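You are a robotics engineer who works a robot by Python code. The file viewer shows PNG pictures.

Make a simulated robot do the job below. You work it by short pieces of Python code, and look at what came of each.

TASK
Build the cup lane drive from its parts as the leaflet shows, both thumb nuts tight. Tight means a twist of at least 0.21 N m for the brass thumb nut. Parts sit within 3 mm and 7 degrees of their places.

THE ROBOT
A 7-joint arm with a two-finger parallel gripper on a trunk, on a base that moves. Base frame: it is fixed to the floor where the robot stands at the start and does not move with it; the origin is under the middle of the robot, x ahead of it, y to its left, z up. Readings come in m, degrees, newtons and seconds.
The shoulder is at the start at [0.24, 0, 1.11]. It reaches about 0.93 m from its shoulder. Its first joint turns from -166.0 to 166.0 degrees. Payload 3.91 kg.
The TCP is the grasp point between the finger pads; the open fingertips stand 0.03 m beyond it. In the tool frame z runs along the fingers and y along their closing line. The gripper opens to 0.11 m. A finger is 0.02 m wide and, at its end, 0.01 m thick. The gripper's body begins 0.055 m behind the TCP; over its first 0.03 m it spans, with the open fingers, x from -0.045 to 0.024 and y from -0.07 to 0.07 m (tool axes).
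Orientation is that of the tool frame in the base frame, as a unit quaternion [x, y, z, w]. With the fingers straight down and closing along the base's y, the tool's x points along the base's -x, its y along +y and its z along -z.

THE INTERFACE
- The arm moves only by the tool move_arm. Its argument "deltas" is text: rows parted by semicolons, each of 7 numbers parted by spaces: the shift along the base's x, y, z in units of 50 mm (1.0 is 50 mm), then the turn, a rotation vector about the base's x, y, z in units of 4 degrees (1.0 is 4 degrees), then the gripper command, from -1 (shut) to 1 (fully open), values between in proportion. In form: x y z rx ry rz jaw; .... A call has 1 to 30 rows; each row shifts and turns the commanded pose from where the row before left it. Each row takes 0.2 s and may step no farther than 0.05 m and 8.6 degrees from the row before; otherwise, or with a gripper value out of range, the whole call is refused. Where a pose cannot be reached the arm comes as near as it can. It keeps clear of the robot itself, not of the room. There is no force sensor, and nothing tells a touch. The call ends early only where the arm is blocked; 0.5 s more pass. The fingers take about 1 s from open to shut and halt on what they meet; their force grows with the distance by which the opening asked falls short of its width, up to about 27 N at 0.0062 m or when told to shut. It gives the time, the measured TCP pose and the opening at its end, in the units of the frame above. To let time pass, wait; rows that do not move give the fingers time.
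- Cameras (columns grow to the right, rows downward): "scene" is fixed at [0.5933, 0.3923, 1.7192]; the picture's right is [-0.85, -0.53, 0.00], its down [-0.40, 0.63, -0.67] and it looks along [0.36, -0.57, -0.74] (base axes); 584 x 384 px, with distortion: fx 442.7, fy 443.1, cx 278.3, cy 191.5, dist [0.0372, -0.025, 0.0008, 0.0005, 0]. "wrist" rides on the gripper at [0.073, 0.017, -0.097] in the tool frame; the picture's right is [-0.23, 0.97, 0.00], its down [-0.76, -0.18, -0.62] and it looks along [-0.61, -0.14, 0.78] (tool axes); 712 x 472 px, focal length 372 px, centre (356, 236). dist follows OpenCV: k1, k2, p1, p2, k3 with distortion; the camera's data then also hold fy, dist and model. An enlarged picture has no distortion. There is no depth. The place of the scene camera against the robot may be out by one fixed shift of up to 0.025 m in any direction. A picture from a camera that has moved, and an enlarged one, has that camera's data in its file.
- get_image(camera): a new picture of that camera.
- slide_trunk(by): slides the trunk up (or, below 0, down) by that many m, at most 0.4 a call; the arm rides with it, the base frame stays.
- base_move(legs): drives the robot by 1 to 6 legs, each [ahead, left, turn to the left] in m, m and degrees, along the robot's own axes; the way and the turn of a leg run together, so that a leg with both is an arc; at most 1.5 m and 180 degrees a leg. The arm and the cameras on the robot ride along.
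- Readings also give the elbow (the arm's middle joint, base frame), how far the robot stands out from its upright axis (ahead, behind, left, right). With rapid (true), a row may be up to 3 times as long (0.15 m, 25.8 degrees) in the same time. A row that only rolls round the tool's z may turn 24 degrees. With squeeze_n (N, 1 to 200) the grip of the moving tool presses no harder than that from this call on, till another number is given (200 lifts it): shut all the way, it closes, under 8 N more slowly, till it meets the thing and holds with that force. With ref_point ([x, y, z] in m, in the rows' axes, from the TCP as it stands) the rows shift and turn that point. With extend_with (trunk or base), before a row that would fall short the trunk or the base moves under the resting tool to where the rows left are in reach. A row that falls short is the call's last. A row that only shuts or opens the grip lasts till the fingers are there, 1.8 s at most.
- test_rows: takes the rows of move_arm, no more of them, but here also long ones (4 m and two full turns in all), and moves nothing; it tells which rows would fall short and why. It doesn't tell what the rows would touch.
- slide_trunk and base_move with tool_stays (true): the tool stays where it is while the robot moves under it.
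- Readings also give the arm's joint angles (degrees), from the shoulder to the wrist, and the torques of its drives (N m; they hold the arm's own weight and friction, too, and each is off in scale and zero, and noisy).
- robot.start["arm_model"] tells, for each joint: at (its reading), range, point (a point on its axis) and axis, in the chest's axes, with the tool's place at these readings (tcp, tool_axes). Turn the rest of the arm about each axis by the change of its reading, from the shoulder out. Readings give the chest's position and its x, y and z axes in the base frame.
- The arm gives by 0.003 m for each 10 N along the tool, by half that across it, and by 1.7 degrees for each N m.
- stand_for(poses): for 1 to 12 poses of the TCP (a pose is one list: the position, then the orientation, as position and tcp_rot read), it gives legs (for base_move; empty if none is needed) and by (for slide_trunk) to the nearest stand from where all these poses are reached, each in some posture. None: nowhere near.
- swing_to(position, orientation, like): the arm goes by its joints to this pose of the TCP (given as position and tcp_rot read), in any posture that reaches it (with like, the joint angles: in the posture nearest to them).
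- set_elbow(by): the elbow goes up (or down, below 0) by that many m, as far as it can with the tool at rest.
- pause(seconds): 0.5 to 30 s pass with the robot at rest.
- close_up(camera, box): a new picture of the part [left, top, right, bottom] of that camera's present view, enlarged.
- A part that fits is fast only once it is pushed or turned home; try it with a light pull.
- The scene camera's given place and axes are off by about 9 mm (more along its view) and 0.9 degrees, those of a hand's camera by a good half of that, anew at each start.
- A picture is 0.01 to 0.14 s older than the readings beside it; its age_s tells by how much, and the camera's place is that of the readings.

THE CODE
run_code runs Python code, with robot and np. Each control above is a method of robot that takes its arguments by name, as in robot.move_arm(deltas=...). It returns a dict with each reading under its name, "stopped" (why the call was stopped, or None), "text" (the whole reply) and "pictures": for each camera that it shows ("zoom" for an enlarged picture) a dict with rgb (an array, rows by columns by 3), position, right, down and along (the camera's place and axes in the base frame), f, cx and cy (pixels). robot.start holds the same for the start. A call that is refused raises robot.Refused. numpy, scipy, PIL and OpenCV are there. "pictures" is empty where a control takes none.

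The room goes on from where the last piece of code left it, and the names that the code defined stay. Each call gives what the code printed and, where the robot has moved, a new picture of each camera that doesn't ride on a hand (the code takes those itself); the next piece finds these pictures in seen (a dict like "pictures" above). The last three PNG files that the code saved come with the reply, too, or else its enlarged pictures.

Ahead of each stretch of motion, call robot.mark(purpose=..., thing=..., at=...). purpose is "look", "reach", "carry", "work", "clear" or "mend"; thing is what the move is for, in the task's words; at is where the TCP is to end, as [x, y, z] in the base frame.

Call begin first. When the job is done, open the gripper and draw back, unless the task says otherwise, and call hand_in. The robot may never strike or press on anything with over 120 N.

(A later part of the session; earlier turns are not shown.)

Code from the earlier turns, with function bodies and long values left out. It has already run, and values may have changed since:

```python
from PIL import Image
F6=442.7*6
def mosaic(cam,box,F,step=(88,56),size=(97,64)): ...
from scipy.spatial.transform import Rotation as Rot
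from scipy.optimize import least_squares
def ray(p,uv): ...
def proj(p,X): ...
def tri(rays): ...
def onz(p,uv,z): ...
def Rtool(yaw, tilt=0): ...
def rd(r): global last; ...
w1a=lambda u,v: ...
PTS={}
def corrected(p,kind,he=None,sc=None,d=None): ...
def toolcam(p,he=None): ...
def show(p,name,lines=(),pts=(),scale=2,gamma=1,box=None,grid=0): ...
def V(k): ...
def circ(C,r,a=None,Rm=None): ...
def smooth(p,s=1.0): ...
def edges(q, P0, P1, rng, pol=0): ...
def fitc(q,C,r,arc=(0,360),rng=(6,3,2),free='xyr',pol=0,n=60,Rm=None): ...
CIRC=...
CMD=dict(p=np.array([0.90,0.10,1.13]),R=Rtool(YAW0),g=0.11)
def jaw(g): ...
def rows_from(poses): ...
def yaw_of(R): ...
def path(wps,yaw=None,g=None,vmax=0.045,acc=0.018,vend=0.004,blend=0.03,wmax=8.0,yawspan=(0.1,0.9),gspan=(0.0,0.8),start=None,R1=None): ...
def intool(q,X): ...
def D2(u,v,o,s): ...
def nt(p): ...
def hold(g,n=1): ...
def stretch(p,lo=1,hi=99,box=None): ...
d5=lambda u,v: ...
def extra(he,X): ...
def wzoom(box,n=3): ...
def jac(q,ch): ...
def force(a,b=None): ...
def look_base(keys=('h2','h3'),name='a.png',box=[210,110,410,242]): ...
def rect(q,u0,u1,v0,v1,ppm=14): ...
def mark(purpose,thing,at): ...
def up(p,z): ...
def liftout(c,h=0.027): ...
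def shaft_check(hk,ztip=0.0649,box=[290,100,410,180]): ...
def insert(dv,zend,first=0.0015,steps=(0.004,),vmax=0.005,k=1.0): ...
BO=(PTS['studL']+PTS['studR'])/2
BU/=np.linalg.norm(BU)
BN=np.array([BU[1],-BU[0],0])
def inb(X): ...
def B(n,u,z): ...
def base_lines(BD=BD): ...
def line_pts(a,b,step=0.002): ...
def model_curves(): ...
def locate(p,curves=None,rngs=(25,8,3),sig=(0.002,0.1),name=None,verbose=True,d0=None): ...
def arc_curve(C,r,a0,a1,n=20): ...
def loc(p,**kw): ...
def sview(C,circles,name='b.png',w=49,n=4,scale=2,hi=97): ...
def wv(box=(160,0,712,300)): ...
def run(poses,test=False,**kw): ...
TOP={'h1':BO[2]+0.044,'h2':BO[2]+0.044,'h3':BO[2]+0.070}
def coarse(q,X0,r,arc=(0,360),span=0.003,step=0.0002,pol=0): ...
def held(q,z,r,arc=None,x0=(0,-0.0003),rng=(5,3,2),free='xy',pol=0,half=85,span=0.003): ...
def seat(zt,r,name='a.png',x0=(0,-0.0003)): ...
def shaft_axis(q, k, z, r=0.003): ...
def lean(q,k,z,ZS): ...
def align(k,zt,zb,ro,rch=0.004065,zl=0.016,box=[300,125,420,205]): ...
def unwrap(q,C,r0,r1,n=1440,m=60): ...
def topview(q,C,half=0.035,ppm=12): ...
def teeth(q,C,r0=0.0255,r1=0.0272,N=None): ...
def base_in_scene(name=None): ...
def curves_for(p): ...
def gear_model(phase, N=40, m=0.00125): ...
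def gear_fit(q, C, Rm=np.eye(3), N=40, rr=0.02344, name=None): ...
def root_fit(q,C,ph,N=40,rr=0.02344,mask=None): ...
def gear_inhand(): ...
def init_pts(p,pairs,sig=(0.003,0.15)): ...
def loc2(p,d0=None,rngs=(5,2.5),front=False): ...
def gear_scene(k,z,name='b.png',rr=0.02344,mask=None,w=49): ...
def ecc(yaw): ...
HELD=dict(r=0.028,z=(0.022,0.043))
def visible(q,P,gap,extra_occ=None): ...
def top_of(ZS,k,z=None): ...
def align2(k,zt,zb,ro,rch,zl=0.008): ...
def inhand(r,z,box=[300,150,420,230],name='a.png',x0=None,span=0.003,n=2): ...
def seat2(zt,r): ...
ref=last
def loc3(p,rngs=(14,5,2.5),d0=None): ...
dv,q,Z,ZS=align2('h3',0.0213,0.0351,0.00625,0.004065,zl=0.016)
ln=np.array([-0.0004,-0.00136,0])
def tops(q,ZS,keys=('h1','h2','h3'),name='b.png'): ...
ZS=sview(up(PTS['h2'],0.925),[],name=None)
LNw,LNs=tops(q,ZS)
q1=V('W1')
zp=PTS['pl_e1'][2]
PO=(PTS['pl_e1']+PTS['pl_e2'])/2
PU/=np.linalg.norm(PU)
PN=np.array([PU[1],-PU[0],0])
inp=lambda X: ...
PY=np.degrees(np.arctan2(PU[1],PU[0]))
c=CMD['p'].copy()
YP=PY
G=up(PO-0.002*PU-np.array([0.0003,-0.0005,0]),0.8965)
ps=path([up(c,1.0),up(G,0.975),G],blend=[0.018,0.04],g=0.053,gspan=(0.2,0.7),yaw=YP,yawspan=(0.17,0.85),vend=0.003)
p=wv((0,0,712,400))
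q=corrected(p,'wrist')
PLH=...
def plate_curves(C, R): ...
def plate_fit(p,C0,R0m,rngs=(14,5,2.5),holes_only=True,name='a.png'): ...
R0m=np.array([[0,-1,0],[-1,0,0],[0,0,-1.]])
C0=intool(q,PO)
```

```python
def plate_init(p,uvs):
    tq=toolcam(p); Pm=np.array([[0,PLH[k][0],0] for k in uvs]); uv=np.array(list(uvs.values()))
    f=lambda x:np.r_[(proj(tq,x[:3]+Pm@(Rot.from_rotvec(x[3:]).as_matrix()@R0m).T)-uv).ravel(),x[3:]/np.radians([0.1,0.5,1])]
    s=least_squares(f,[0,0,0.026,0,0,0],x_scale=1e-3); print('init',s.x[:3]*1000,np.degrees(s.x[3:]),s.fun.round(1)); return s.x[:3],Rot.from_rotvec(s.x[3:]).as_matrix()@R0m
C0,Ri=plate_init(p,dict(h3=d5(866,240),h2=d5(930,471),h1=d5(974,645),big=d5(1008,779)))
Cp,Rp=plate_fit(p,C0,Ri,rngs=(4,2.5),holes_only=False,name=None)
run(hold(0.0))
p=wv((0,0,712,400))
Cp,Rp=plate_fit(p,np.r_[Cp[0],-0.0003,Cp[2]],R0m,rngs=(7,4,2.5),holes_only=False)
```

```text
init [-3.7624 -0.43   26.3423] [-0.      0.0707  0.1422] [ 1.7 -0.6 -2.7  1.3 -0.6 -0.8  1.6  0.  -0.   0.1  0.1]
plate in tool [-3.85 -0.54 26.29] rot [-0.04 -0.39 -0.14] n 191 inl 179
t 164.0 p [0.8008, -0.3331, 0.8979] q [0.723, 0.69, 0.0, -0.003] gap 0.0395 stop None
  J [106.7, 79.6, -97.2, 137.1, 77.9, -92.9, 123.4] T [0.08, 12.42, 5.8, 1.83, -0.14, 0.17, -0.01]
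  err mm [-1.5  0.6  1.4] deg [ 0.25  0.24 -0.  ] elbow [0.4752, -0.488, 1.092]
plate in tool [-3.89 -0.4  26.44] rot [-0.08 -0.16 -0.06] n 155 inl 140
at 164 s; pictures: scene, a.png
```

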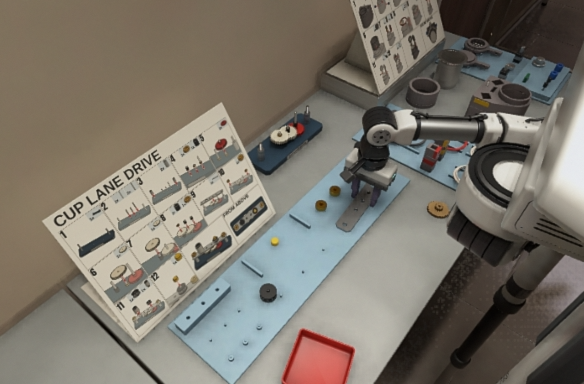

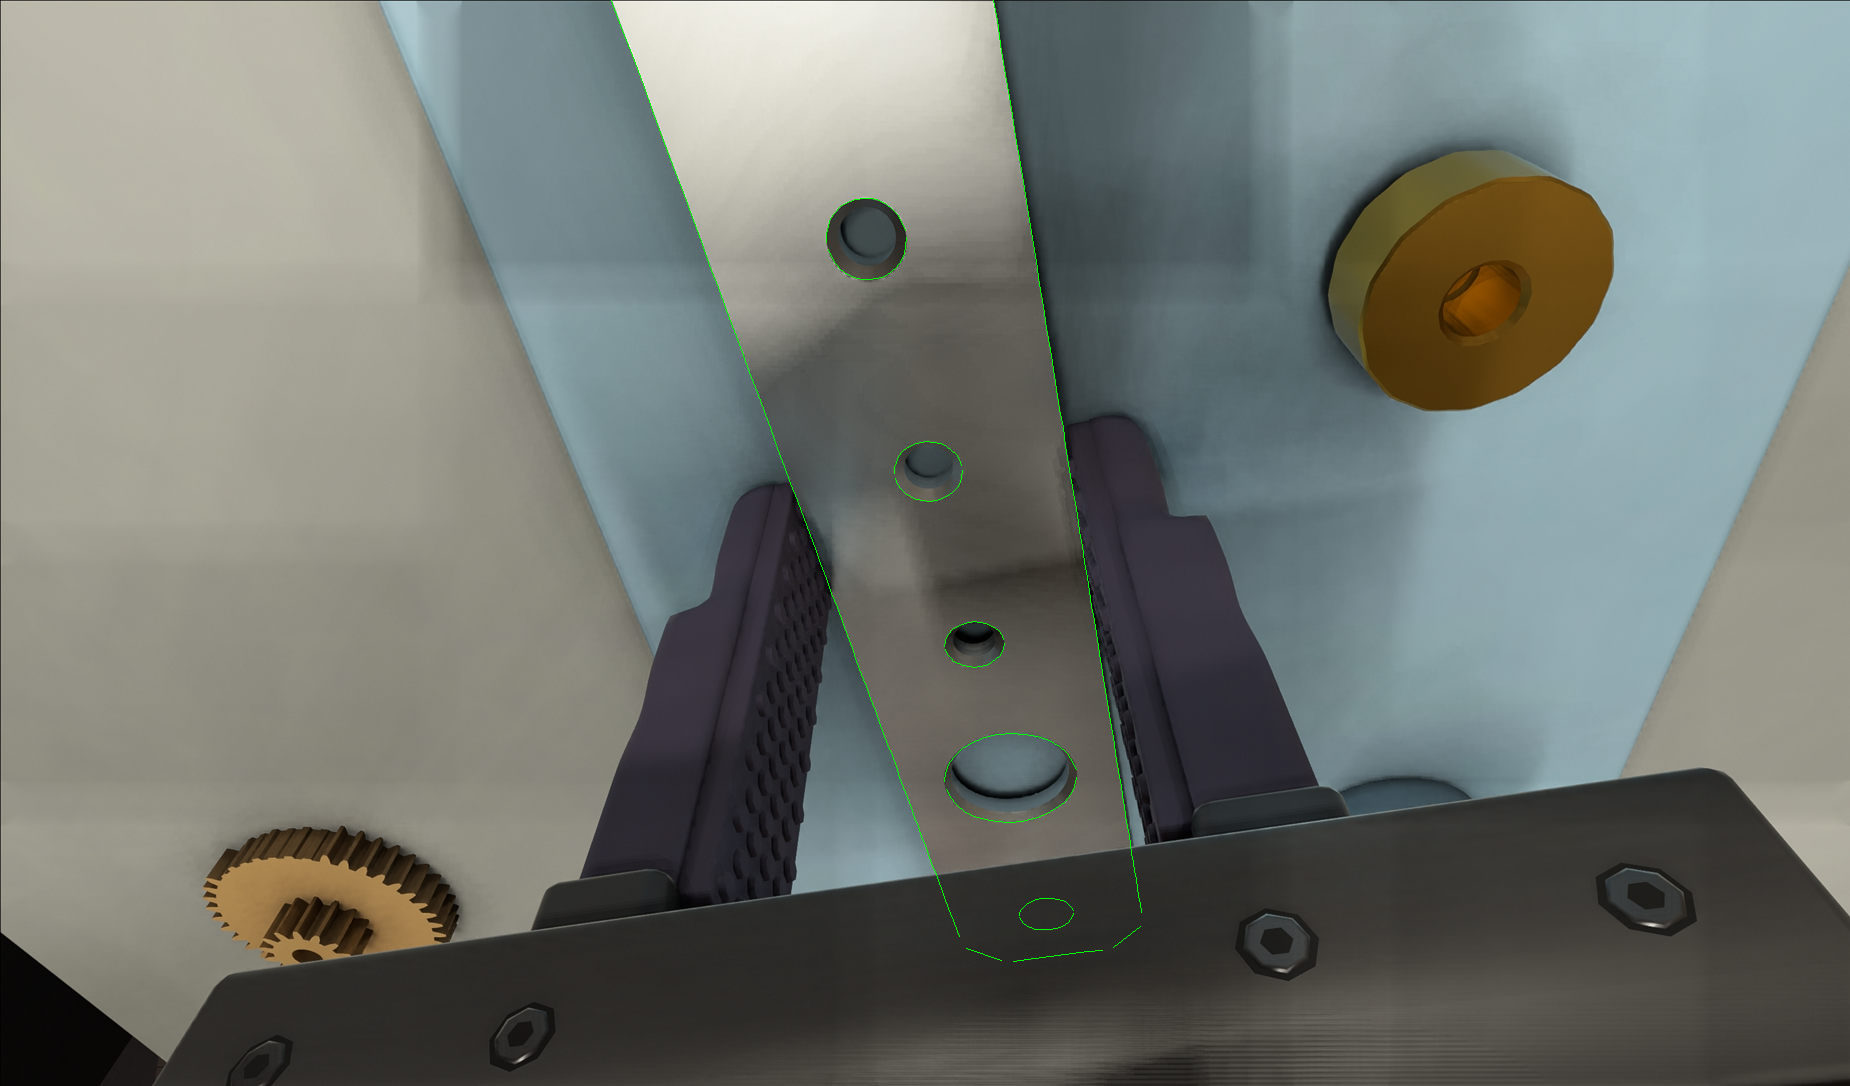

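```python
YB=np.degrees(np.arctan2(BU[1],BU[0])); Rn=Rtool(YB)
E90=np.array([-0.0009,-0.0017,0.0011])
H=up(BO-Rn.apply([Cp[0],Cp[1],0])-E90,TOP['h3']+0.004+Cp[2]+0.006)
mark('carry','top plate',up(H,0.946))
ref0=last; c=CMD['p'].copy()
run([(c+[0,0,dz],CMD['R'],0.0) for dz in (0.004,0.012,0.022)])
p=wv((0,0,712,400)); Cp,Rp=plate_fit(p,Cp,Rp,rngs=(7,4,2.5),holes_only=False,name=None); print(np.degrees(Rot.from_matrix(Rp@R0m.T).as_rotvec()))
```

```text
t 165.0 p [0.8018, -0.334, 0.9184] q [0.723, 0.69, 0.0, -0.003] gap 0.0395 stop None
  J [106.3, 81.6, -93.8, 137.7, 81.8, -93.8, 124.0] T [-0.47, 13.43, 7.46, 1.34, 0.1, 0.04, -0.06]
  err mm [-0.5 -0.3 -0.1] deg [ 0.25  0.24 -0.  ] elbow [0.479, -0.4903, 1.1091]
plate in tool [-3.88 -0.39 26.41] rot [-0.11  0.01 -0.  ] n 153 inl 137
[-0.1926 -0.1453 -0.0596]
at 165 s; pictures: scene, 1090_zoom.png, 1091_zoom.png, 1092_zoom.png
```

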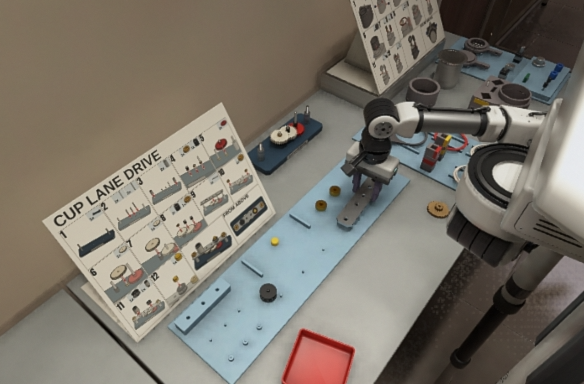

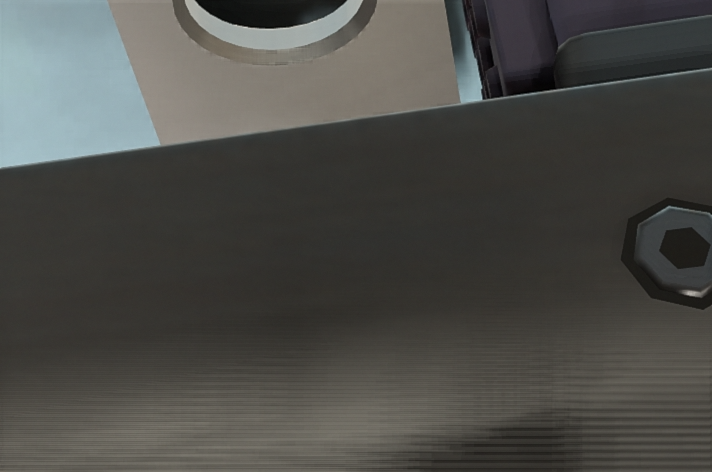

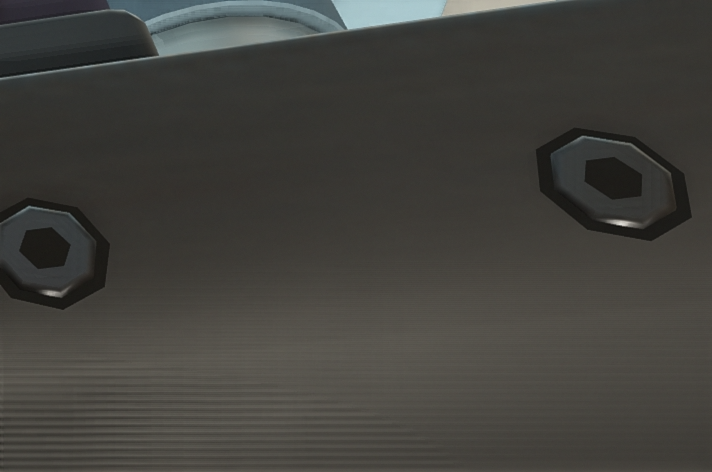

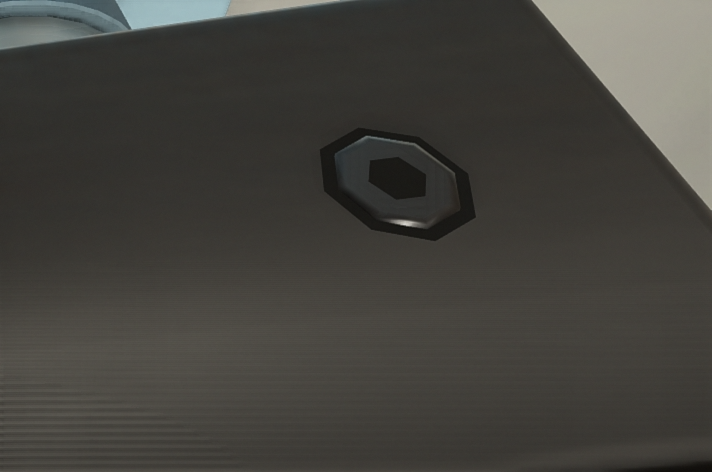

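```python
c=CMD['p'].copy()
ps=path([up(c,1.0),up(H,1.008),H],blend=[0.025,0.018],yaw=YB,yawspan=(0.165,0.85),vend=0.003,wmax=8.2)
print(len(ps))
for P_,R_,g_ in ps:
    tips=np.array([P_+R_.apply([x,y,0.0325]) for x in(-0.12,0.113) for y in(-0.02,0.02)]); a=np.array([nt(t) for t in tips])
    print(nt(P_).round(3),round(yaw_of(R_),1),'n max',a[:,0].max().round(3),'t max',a[:,1].max().round(3),'zb',a[:,2].min().round(3))
rows=np.array(rows_from(ps)); print(np.abs(rows[:,5]).max()*4,np.linalg.norm(rows[:,:3],axis=1).max()*50)
Image.new('RGB',(8,8)).save('a.png')
```

```text
27
[ 0.842 -0.216  0.933] -92.7 n max 0.873 t max -0.102 zb 0.901
[ 0.842 -0.216  0.965] -92.7 n max 0.873 t max -0.102 zb 0.933
[ 0.844 -0.217  0.988] -87.5 n max 0.886 t max -0.102 zb 0.956
[ 0.852 -0.218  0.997] -79.4 n max 0.909 t max -0.104 zb 0.964
[ 0.863 -0.219  1.   ] -71.3 n max 0.935 t max -0.109 zb 0.968
[ 0.875 -0.221  1.001] -63.2 n max 0.96 t max -0.117 zb 0.968
[ 0.886 -0.222  1.001] -55.1 n max 0.983 t max -0.126 zb 0.969
[ 0.898 -0.224  1.002] -47.0 n max 1.004 t max -0.137 zb 0.969
[ 0.91  -0.225  1.002] -39.0 n max 1.023 t max -0.15 zb 0.969
[ 0.922 -0.227  1.002] -30.9 n max 1.04 t max -0.165 zb 0.97
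[ 0.934 -0.229  1.003] -22.8 n max 1.055 t max -0.181 zb 0.97
[ 0.946 -0.23   1.003] -14.7 n max 1.067 t max -0.197 zb 0.97
[ 0.957 -0.232  1.003] -6.6 n max 1.078 t max -0.209 zb 0.971
[ 0.969 -0.233  1.004] 1.5 n max 1.091 t max -0.194 zb 0.971
[ 0.981 -0.235  1.004] 9.5 n max 1.101 t max -0.179 zb 0.971
[ 0.993 -0.237  1.004] 17.6 n max 1.11 t max -0.166 zb 0.972
[ 1.005 -0.238  1.005] 25.7 n max 1.115 t max -0.155 zb 0.972
[ 1.017 -0.24   1.005] 33.8 n max 1.119 t max -0.145 zb 0.972
[ 1.028 -0.241  1.005] 41.9 n max 1.121 t max -0.137 zb 0.973
[ 1.04  -0.243  1.006] 50.0 n max 1.121 t max -0.131 zb 0.973
[ 1.052 -0.245  1.006] 58.0 n max 1.119 t max -0.127 zb 0.973
[ 1.064 -0.246  1.006] 66.1 n max 1.116 t max -0.125 zb 0.974
[ 1.076 -0.248  1.007] 74.2 n max 1.111 t max -0.126 zb 0.974
[ 1.088 -0.249  1.007] 82.2 n max 1.108 t max -0.129 zb 0.974
[ 1.117 -0.253  1.007] 82.2 n max 1.137 t max -0.133 zb 0.974
[ 1.127 -0.255  0.992] 82.2 n max 1.147 t max -0.135 zb 0.96
[ 1.127 -0.255  0.984] 82.2 n max 1.147 t max -0.135 zb 0.952
8.08364217845223 32.15320838890479
at 165 s; pictures: a.png
```

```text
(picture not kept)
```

```python
run(ps); ref=last
p=wv((0,0,712,400)); Cp,Rp=plate_fit(p,Cp,Rp,rngs=(7,4,2.5),holes_only=False,name='a.png'); print(np.degrees(Rot.from_matrix(Rp@R0m.T).as_rotvec()))
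ZS=corrected(mosaic('scene',[245,85,335,165],F6,step=(48,32),size=(60,40)),'scene'); smooth(ZS)
show(ZS,'b.png',scale=2.2,gamma=0.75)
```

```text
t 170.7 p [1.0786, -0.4123, 0.9821] q [-0.658, 0.753, -0.001, 0.002] gap 0.0395 stop None
  J [66.2, 87.2, -83.8, 79.0, 86.1, -95.3, -69.7] T [-0.05, 21.71, 8.87, 1.3, 0.01, 0.07, -0.02]
  err mm [-0.4 -0.  -2.1] deg [ 0.06 -0.25  0.14] elbow [0.7233, -0.4539, 1.1538]
plate in tool [-3.92 -0.41 26.46] rot [-0.03 -0.01 -0.01] n 154 inl 134
[-0.2185 -0.1558 -0.0725]
at 171 s; pictures: scene, a.png, b.png
```

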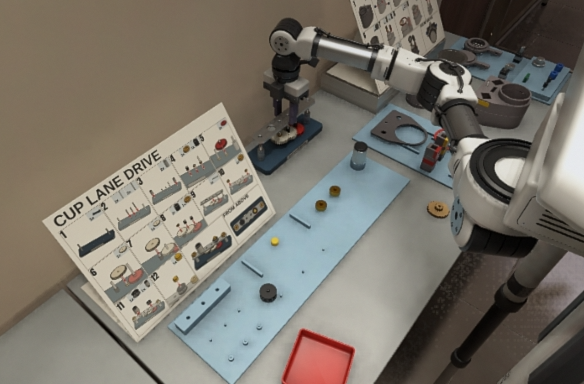

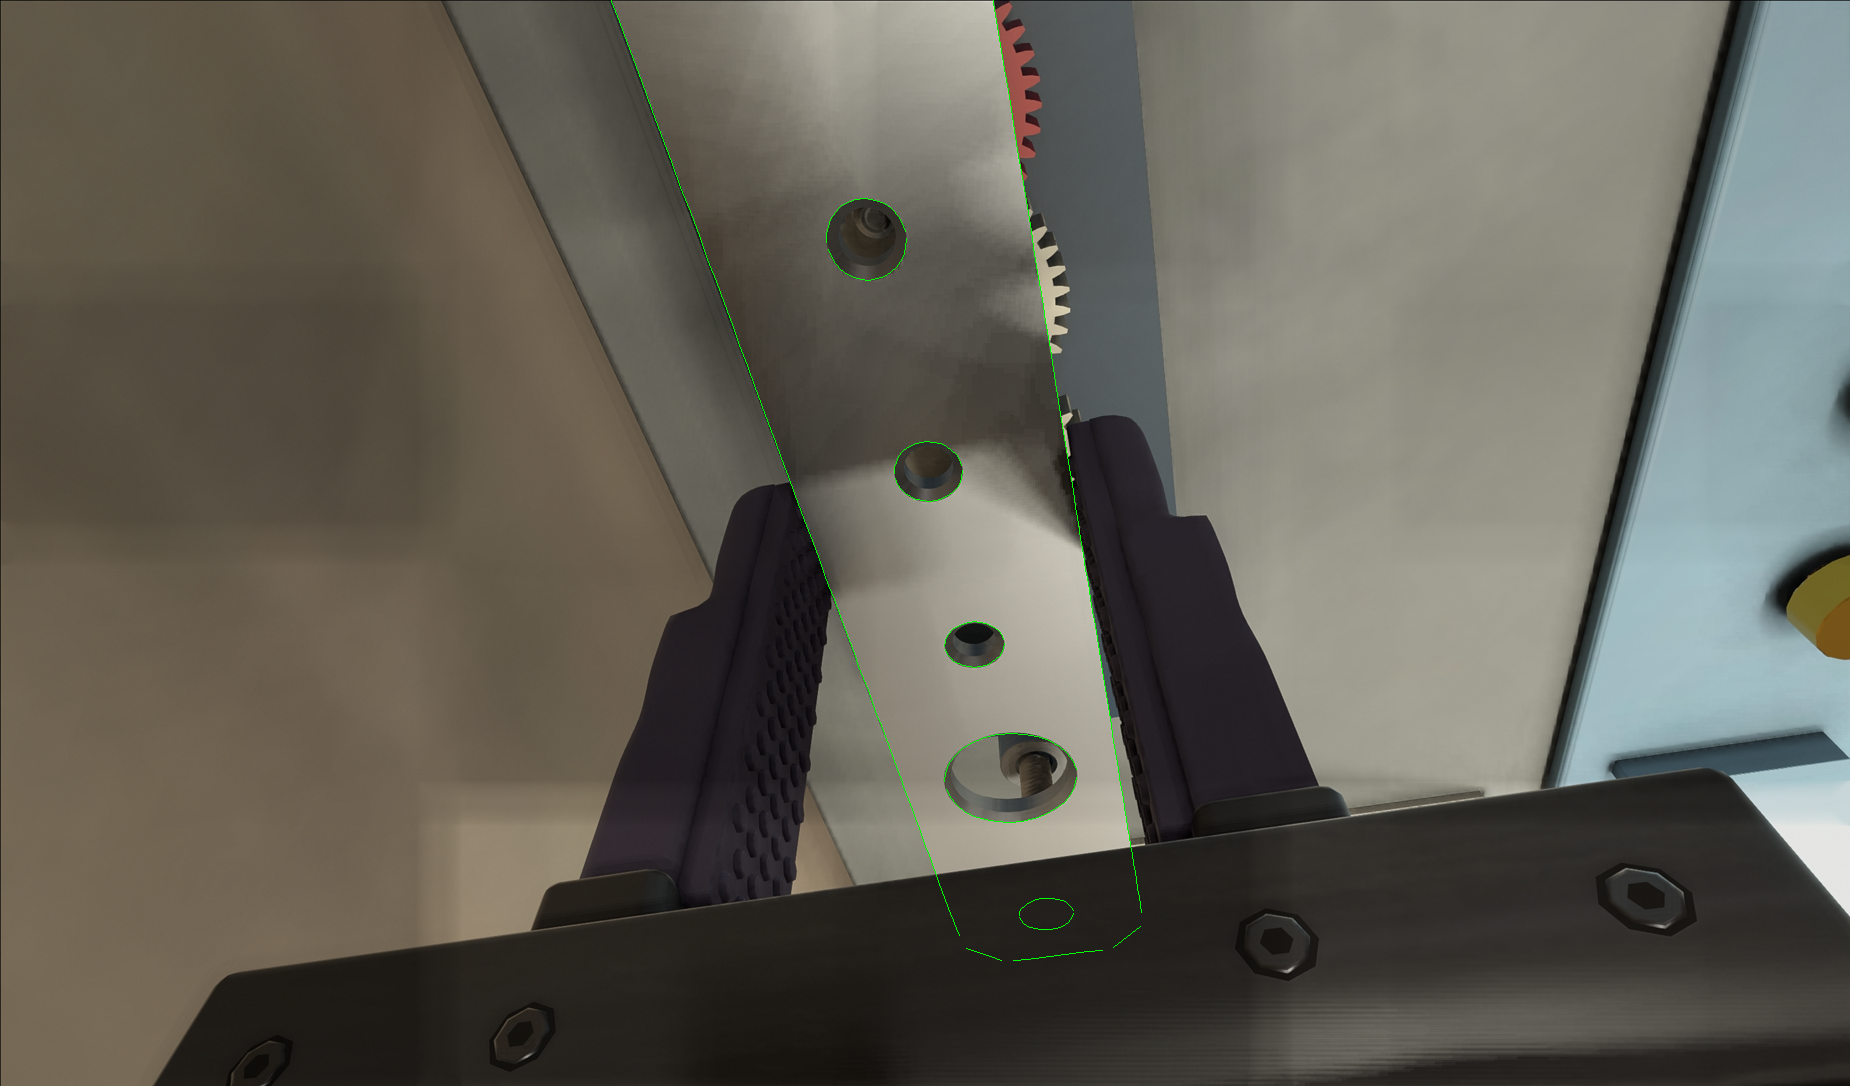

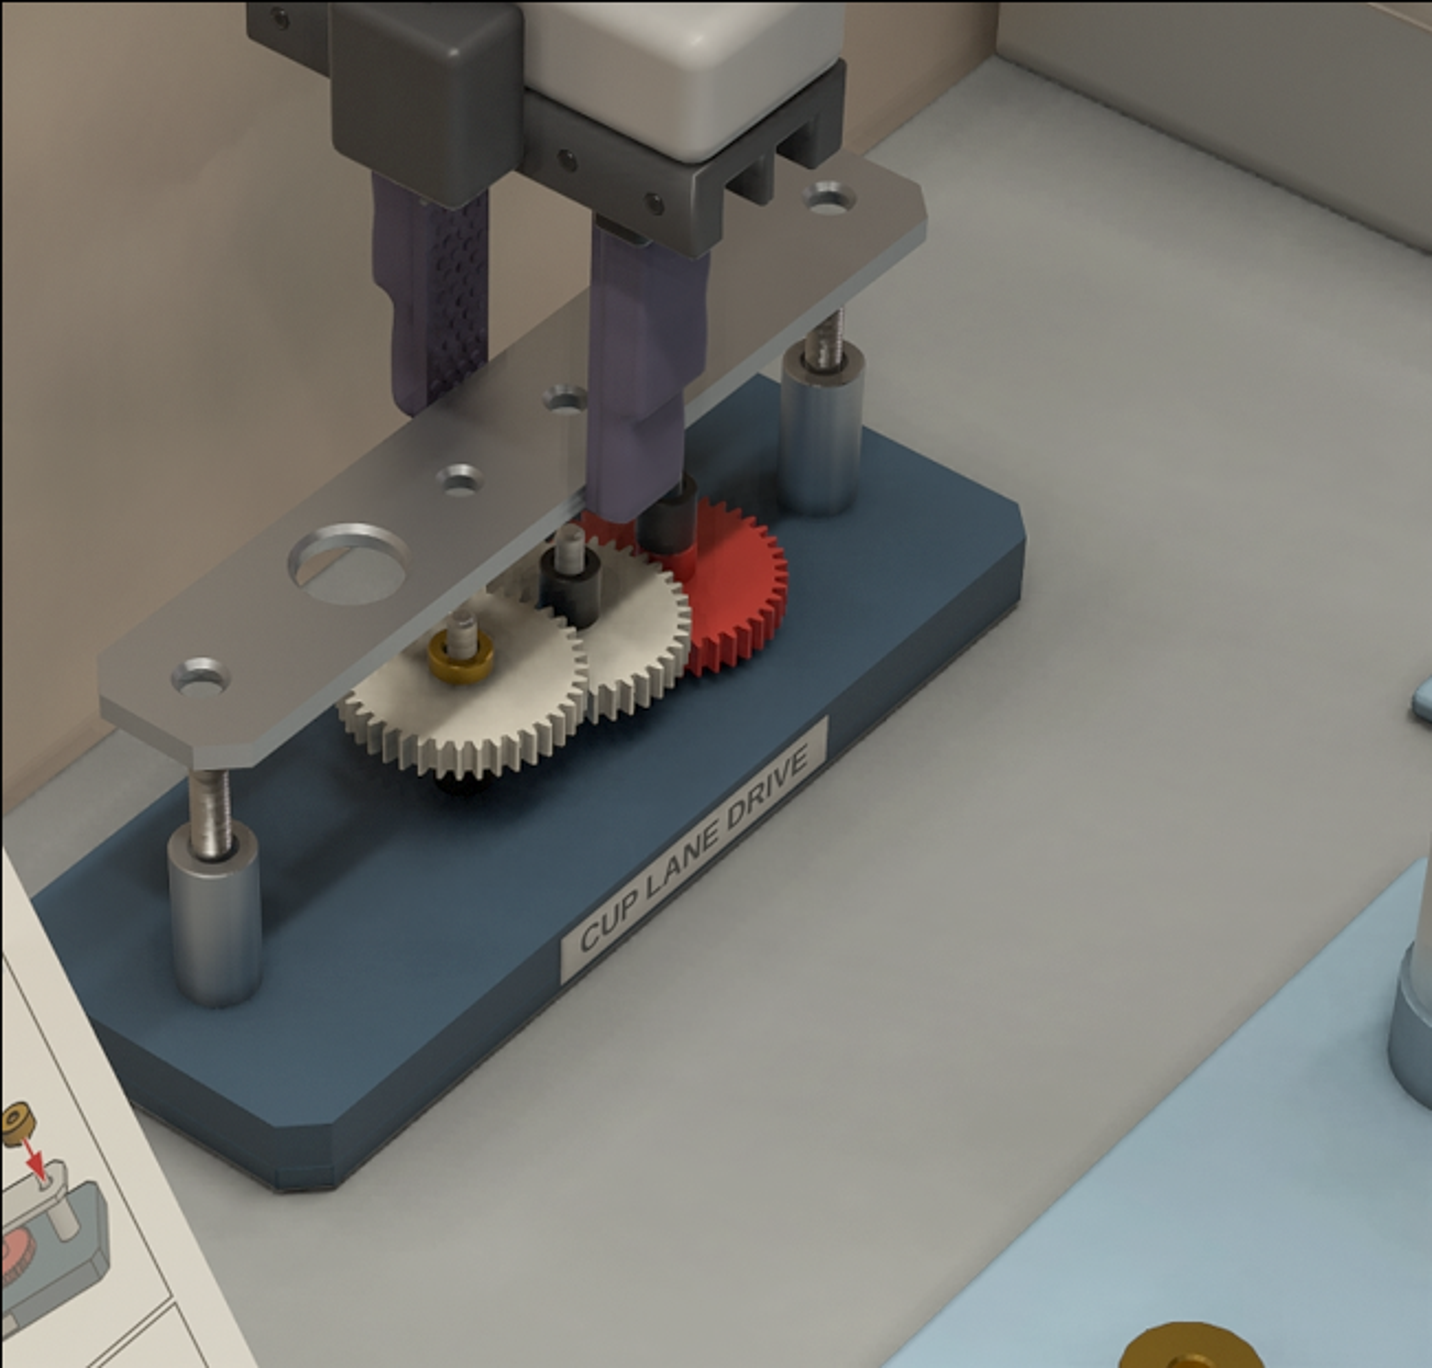

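```python
def plate_world(d):
    q=corrected(p,'wrist',d=d); return q['t']+q['Rt']@Cp, q['Rt']@Rp, q
def plate_locate(p,ZS,sc_pts,w_pts,name=True):
    def f(d):
        C,R,q=plate_world(d)
        r=[(proj(ZS,C+R[:,1]*PLH[k][0])-uv)/0.4 for k,uv in sc_pts.items()]+[(proj(q,X)-uv)/s for X,uv,s in w_pts]
        return np.r_[np.concatenate(r),d[:3]/0.003,d[3:]/np.radians(0.12)]
    d=least_squares(f,np.zeros(6),x_scale=1e-3).x
    for it in range(2):
        C,R,q=plate_world(d)
        for k in sc_pts:
            C2,r_,e,n=fitc(ZS,C+R[:,1]*PLH[k][0],PLH[k][1],rng=(2.5,1.5),free='xyr'); sc_pts[k]=proj(ZS,C2)
        P=line_pts(B(-0.045,-0.06,0),B(-0.045,0.03,0),0.003); m=visible(q,P,0.04); e,nn,ok=edges(q,P[m],P[m]-BN*0.001,12 if it==0 else 4); P=P[m][ok]; e=e[ok]; nn=nn[ok]
        g=lambda d:np.r_[f(d),((proj(corrected(p,'wrist',d=d),P)-e)*nn).sum(1)/2.5]
        s=least_squares(g,d,x_scale=1e-3,loss='soft_l1'); d=s.x
    C,R,q=plate_world(d); print('res',f(d).round(1),'edge',len(P),np.abs(s.fun[-len(P):]).mean().round(2))
    print('true-cmd',((q['t']-CMD['p'])*1000).round(2))
    for k,(u,r) in PLH.items(): print(k,((inb(C+R[:,1]*u)-[0,u,0])*1000).round(2))
    if name:
        show(ZS,'b.png',[(proj(ZS,P),'lime') for P,_ in plate_curves(C,R)],scale=2.2,gamma=0.75,box=[0,40,480,400])
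        show(q,'a.png',[proj(q,circ(up(PTS['studL'],BO[2]+0.0363),0.0087)),proj(q,circ(up(PTS['h3'],TOP['h3']),0.002)),proj(q,model_curves()[0][0]),proj(q,model_curves()[2][0])],scale=1.2,gamma=0.6,box=[1150,250,1900,1350])
    return C,R,q
s22=lambda u,v:D2(u,v,(0,0),2.2)
HELD.update(r=0)
C,R,q=plate_locate(p,ZS,dict(e1=s22(202,677),big=s22(349,563),h1=s22(459,480),e2=s22(829,197)),[(up(PTS['h3'],TOP['h3'])+0.0002*BU,d5(874,219),5.0)])
```

```text
res [ 0.5 -0.2 -0.8  0.5  0.3  0.1 -0.  -0.3  1.  -0.2  0.1 -0.6 -0.1  0.4 -0.3 -0.7] edge 24 0.1
true-cmd [-0.14 -1.95 -0.78]
e1 [ 0.96 -0.06 79.67]
big [ 0.93 -0.06 79.46]
h1 [ 0.91 -0.06 79.3 ]
h2 [ 0.89 -0.06 79.14]
h3 [ 0.86 -0.06 78.98]
e2 [ 0.83 -0.06 78.73]
at 171 s; pictures: b.png, a.png
```

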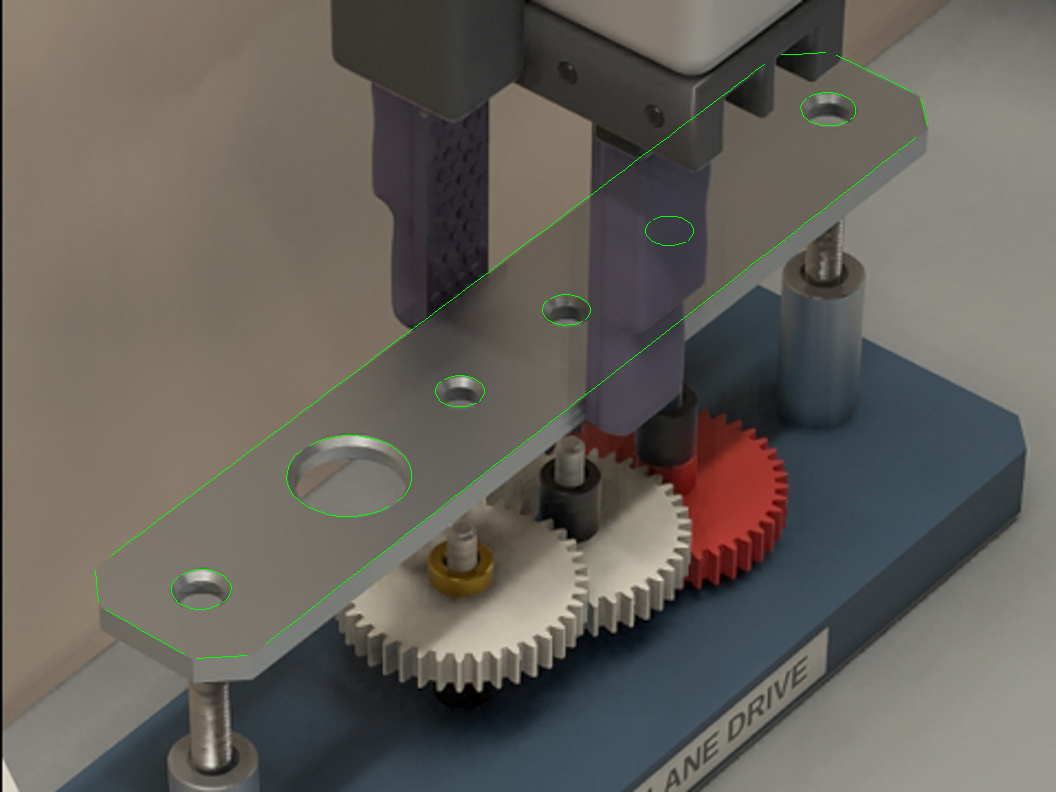

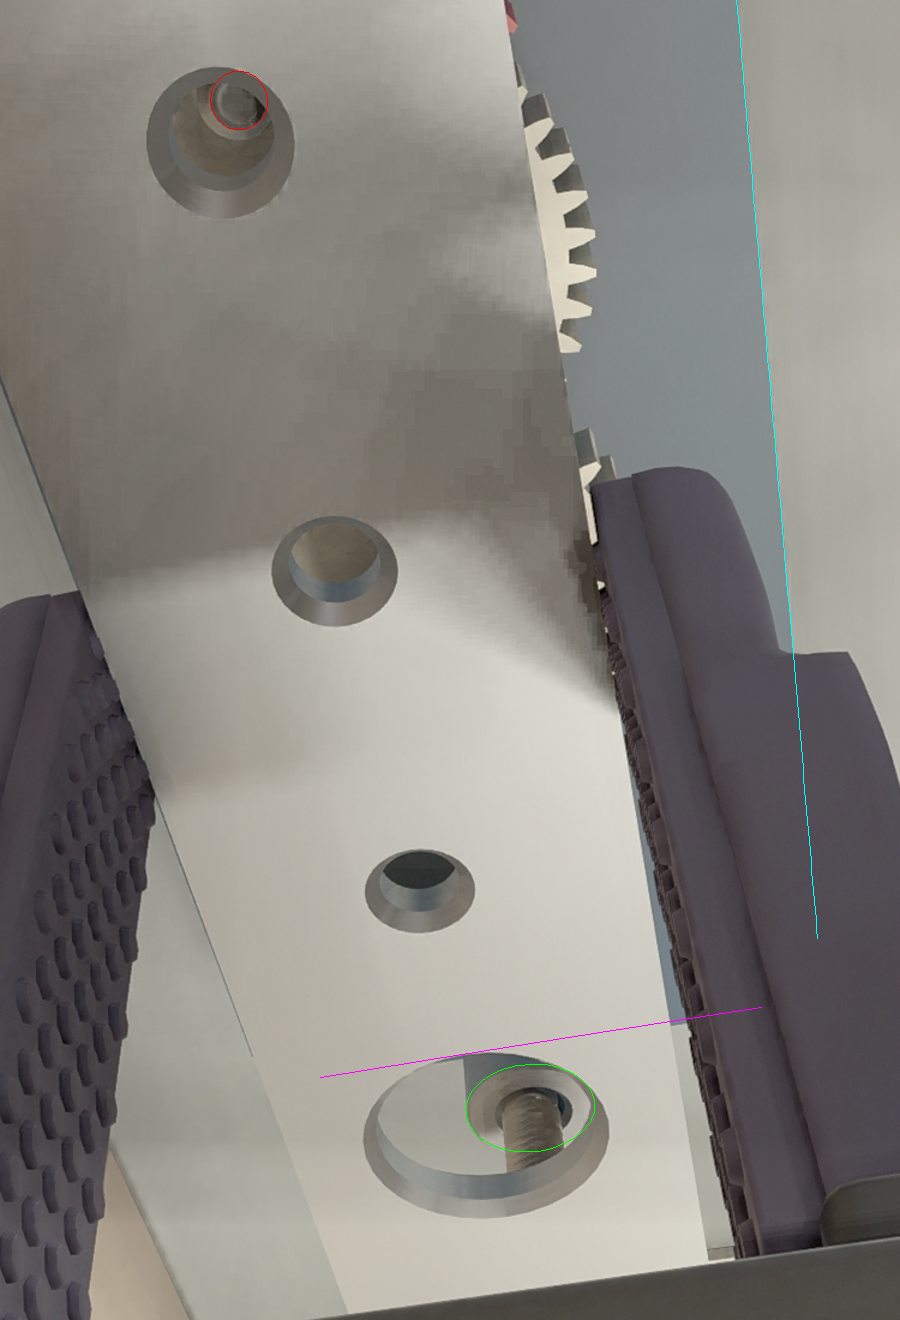

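```python
import inspect
r=robot.get_image(camera='wrist'); Image.fromarray(r['pictures']['wrist']['rgb']).resize((1424,944),Image.LANCZOS).save('a.png')
print(r['text'])
```

```text
taken
at 171 s; pictures: a.png
```

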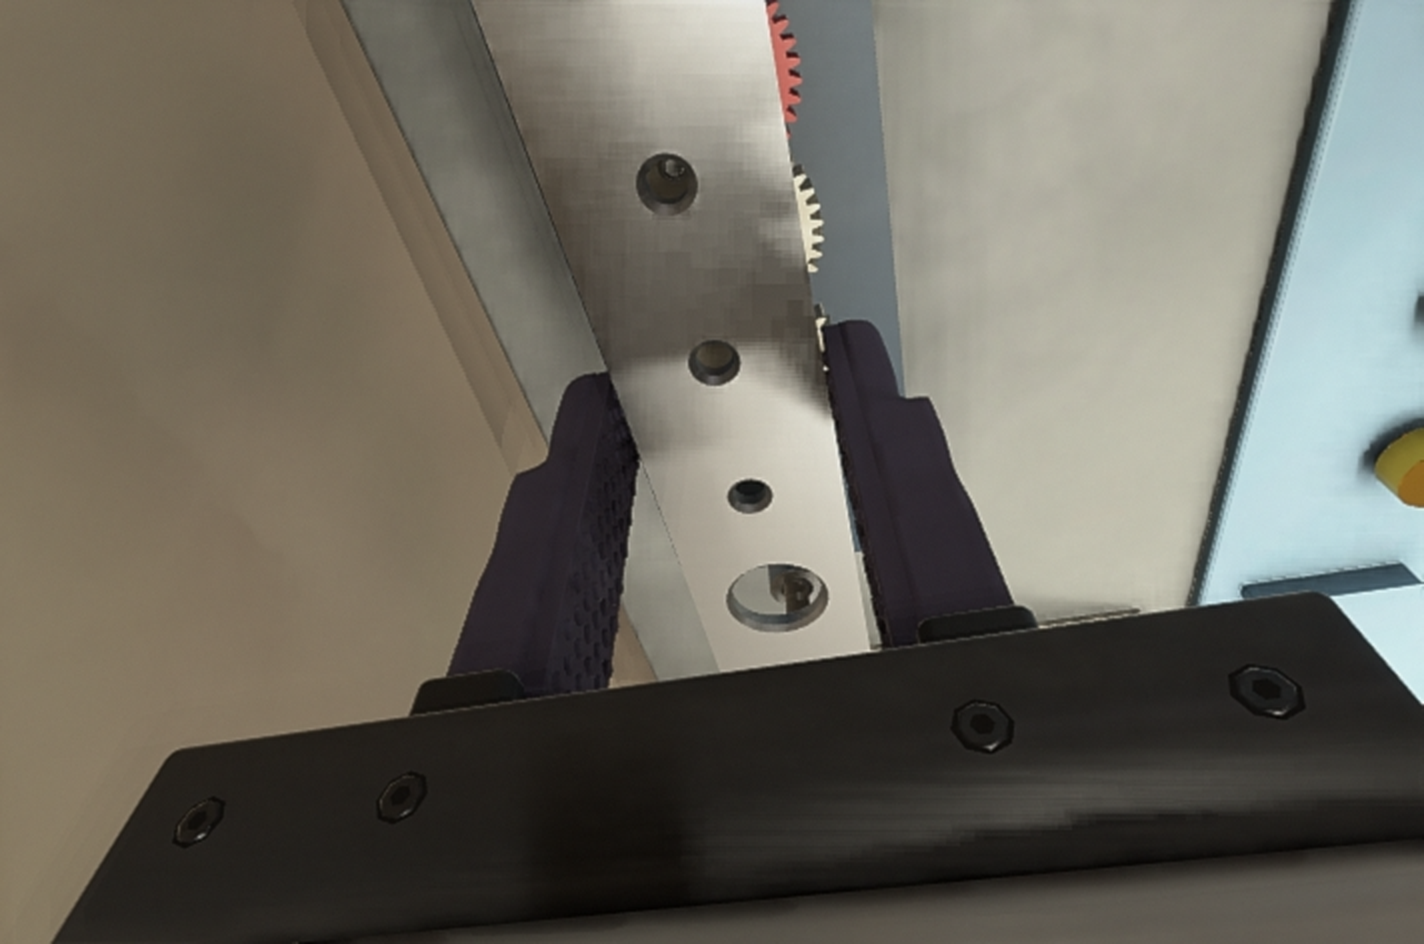

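```python
tgt=up(CMD['p']-0.00075*BN,0.9468)
mark('carry','top plate',tgt)
run(insert(-0.00075*BN,0.9580))
force(ref)
p=wv((0,0,712,400)); 
show(p,'a.png',scale=0.5)
ZS=sview(B(0,0,0.045),[],w=110,scale=1.6,n=2)
```

```text
t 173.4 p [1.0781, -0.4132, 0.9584] q [-0.658, 0.753, -0.001, 0.002] gap 0.0395 stop None
  J [66.4, 85.0, -84.9, 79.3, 84.2, -93.9, -69.7] T [-0.52, 21.16, 8.87, 1.2, 0.01, 0.11, -0.1]
  err mm [-0.1 -1.   0.4] deg [ 0.06 -0.25  0.14] elbow [0.7171, -0.4535, 1.1395]
  force on hand (n,t,z) [-0.4 -0.3  0.8] dT [-0.47 -0.55  0.   -0.1   0.    0.04 -0.08]
at 173 s; pictures: scene, a.png, b.png
```

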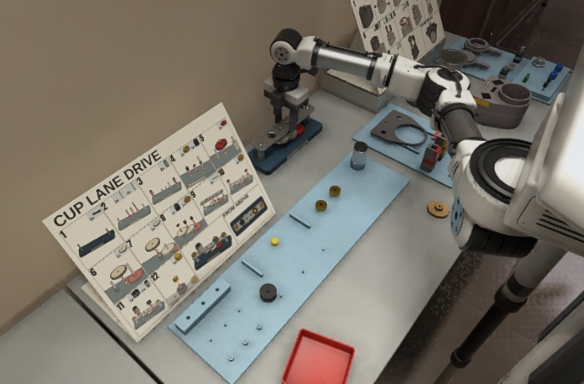

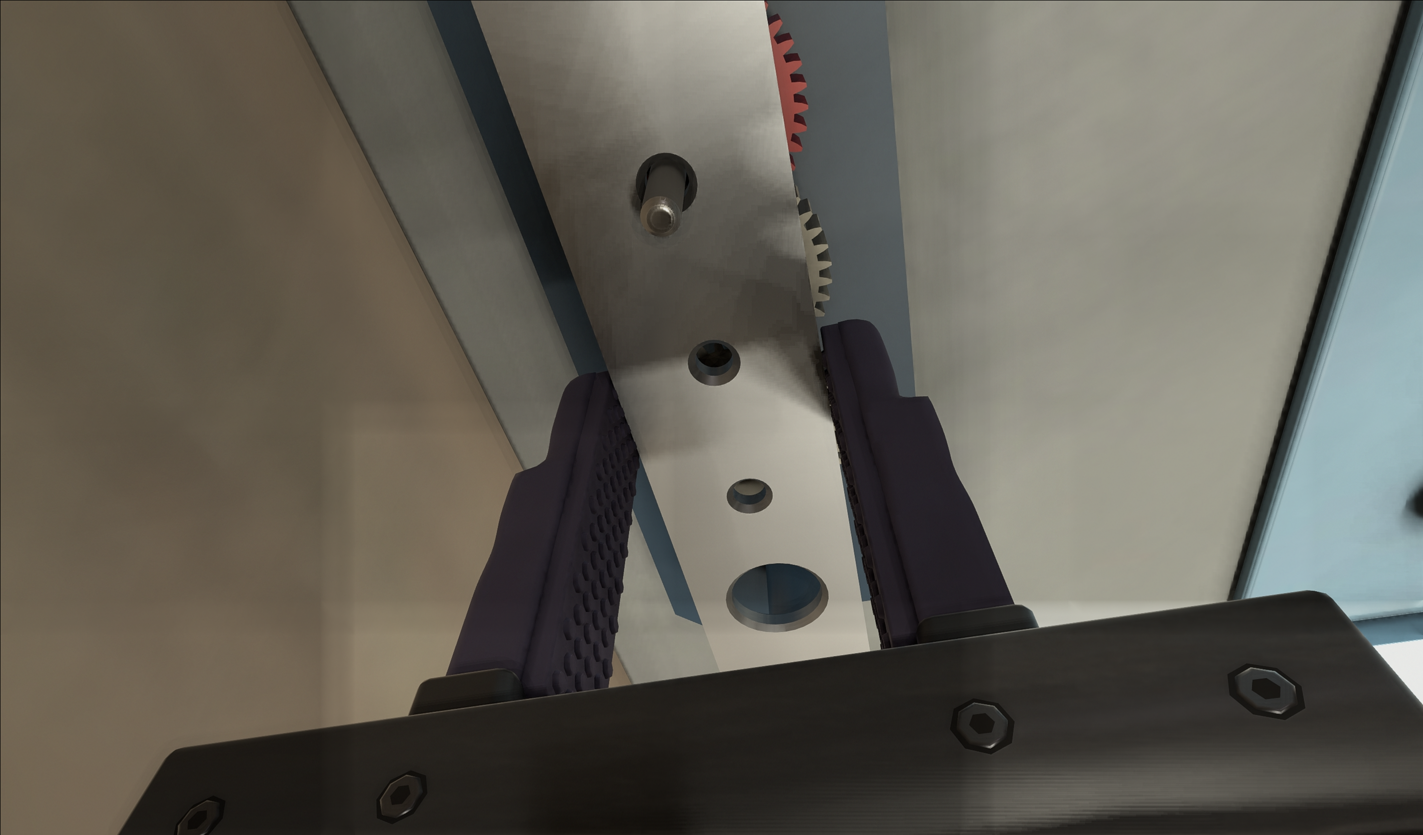

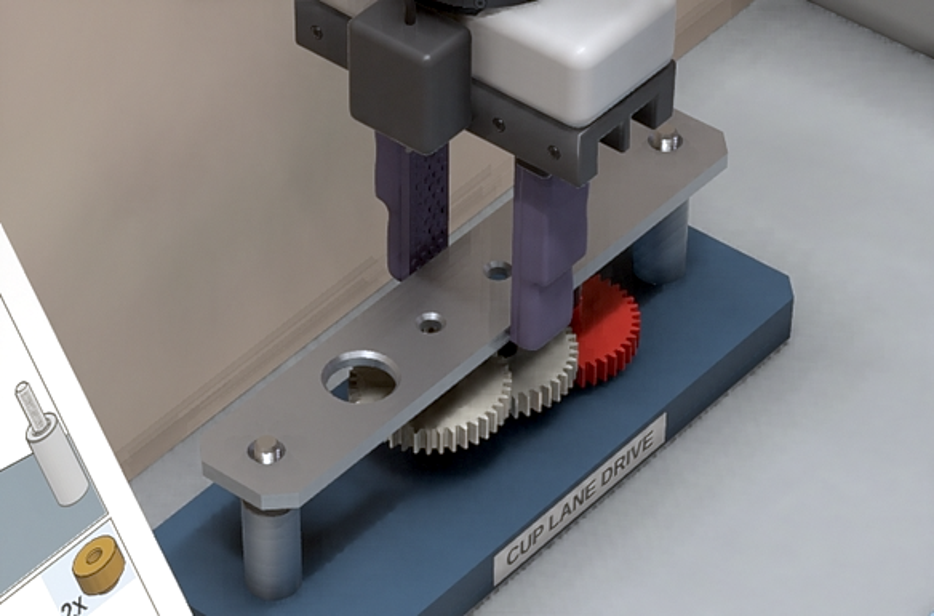

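```python
run(insert(np.zeros(3),0.9468,first=0.002,vmax=0.003))
force(ref)
p=wv((0,0,712,400)); 
show(p,'a.png',scale=0.5)
ZS=sview(B(0,0,0.040),[],w=110,scale=1.6,n=2)
```

```text
t 174.6 p [1.079, -0.4121, 0.9464] q [-0.658, 0.753, -0.001, 0.002] gap 0.0395 stop None
  J [66.4, 84.0, -85.4, 79.1, 83.3, -93.1, -69.9] T [-0.22, 22.07, 8.47, 1.43, -0.05, 0.04, -0.04]
  err mm [ 0.8  0.1 -0.4] deg [ 0.06 -0.25  0.14] elbow [0.7202, -0.4554, 1.1353]
  force on hand (n,t,z) [ 0.   0.1 -0.1] dT [-0.17  0.36 -0.4   0.13 -0.06 -0.03 -0.02]
at 175 s; pictures: scene, a.png, b.png
```

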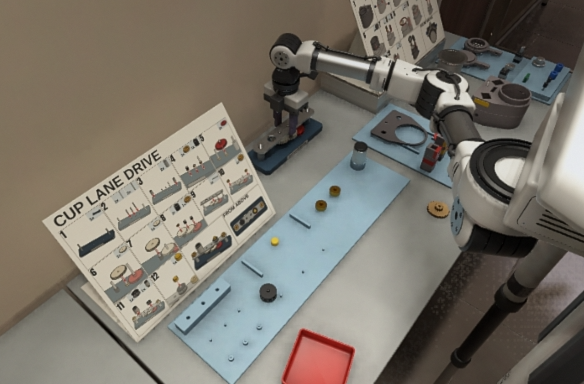

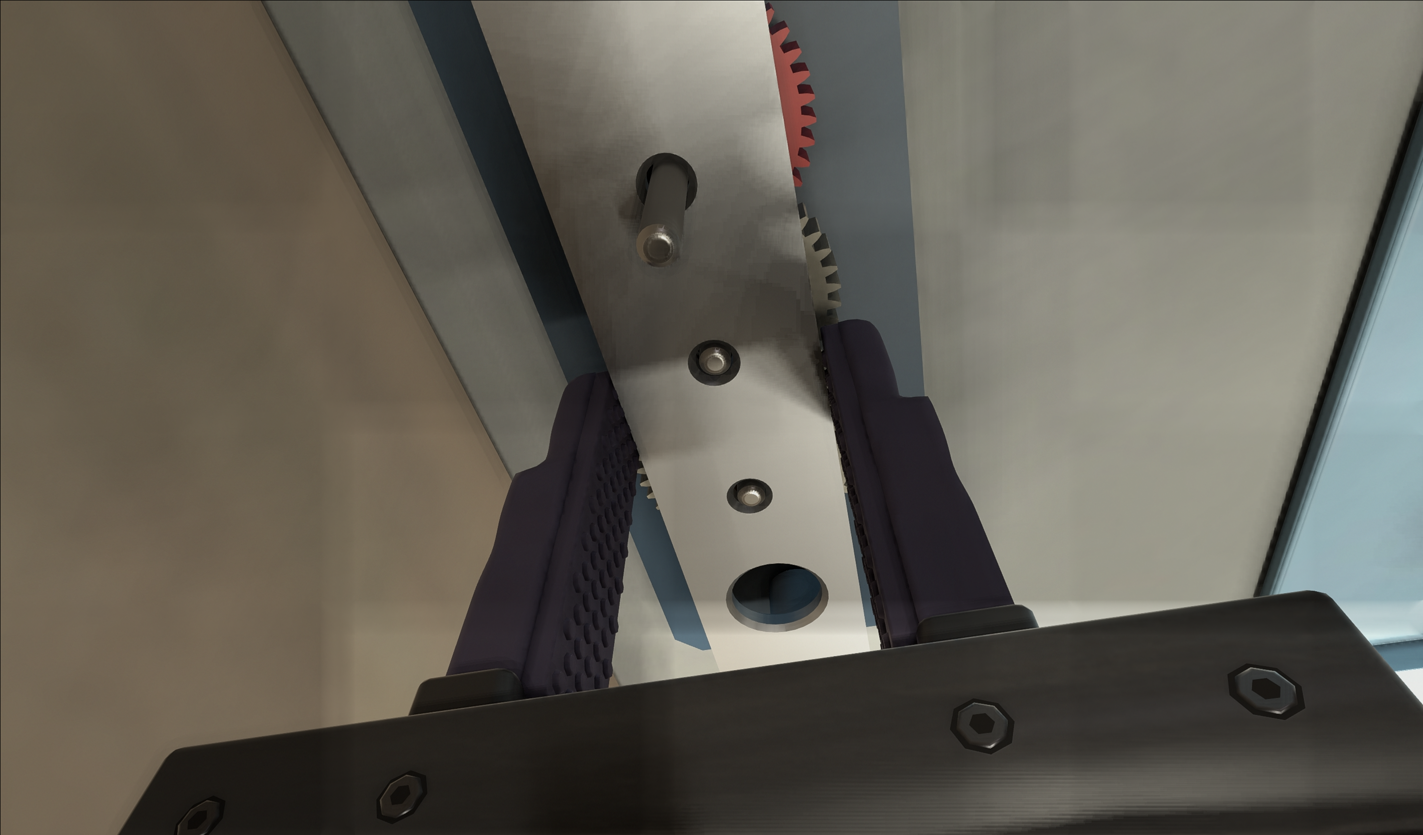

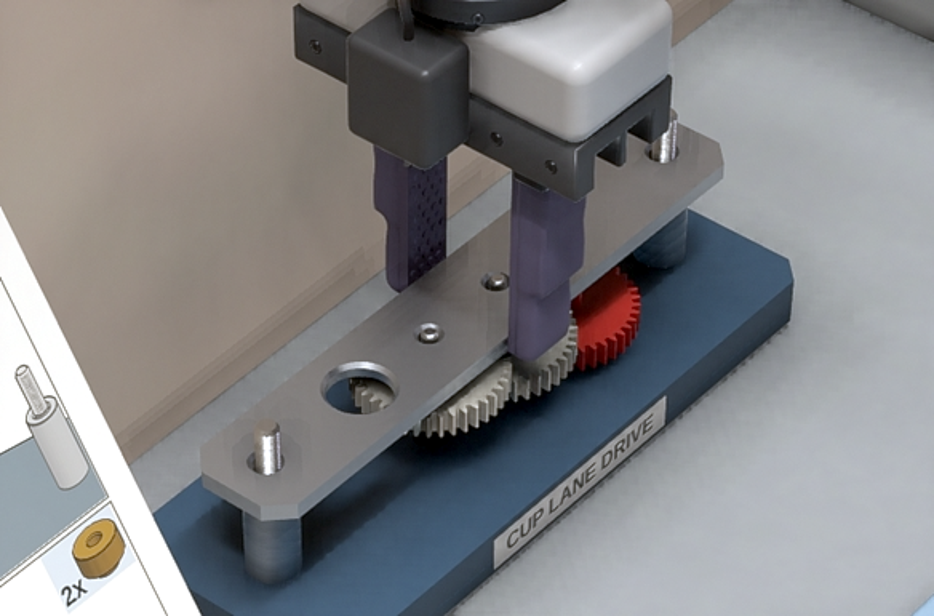

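```python
run([(up(CMD['p'],0.9454),CMD['R'],0.0)])
force(ref)
p=wv((0,0,712,400)); 
try:
    Cp2,Rp2=plate_fit(p,Cp,Rp)
except Exception as e: print(e)
q=loc3(p)
print('plate centre in base frame',(inb(q['t']+q['Rt']@Cp)*1000).round(2))
ZS=sview(B(0,0.09,0.040),[],w=49,scale=1.6,n=2)
```

```text
t 175.1 p [1.079, -0.4121, 0.946] q [-0.657, 0.754, -0.002, 0.0] gap 0.0395 stop None
  J [66.3, 84.0, -85.5, 79.2, 83.1, -93.1, -69.8] T [-0.29, 20.47, 7.87, 1.33, 0.09, 0.11, -0.05]
  err mm [0.8 0.1 0.6] deg [-0.17 -0.15 -0.02] elbow [0.7179, -0.4544, 1.1346]
  force on hand (n,t,z) [-0.  -0.4  2.6] dT [-0.24 -1.24 -1.    0.03  0.08  0.04 -0.03]
plate in tool [-3.85 -0.4  26.36] rot [0.01 0.11 0.01] n 105 inl 95
locate: true-cmd mm [ 0.33  0.07 -0.5 ] rot [-0.22 -0.17 -0.1 ] n 61 inl 59 med 0.29
plate centre in base frame [ 0.33  1.86 40.68]
at 175 s; pictures: scene, a.png, b.png
```

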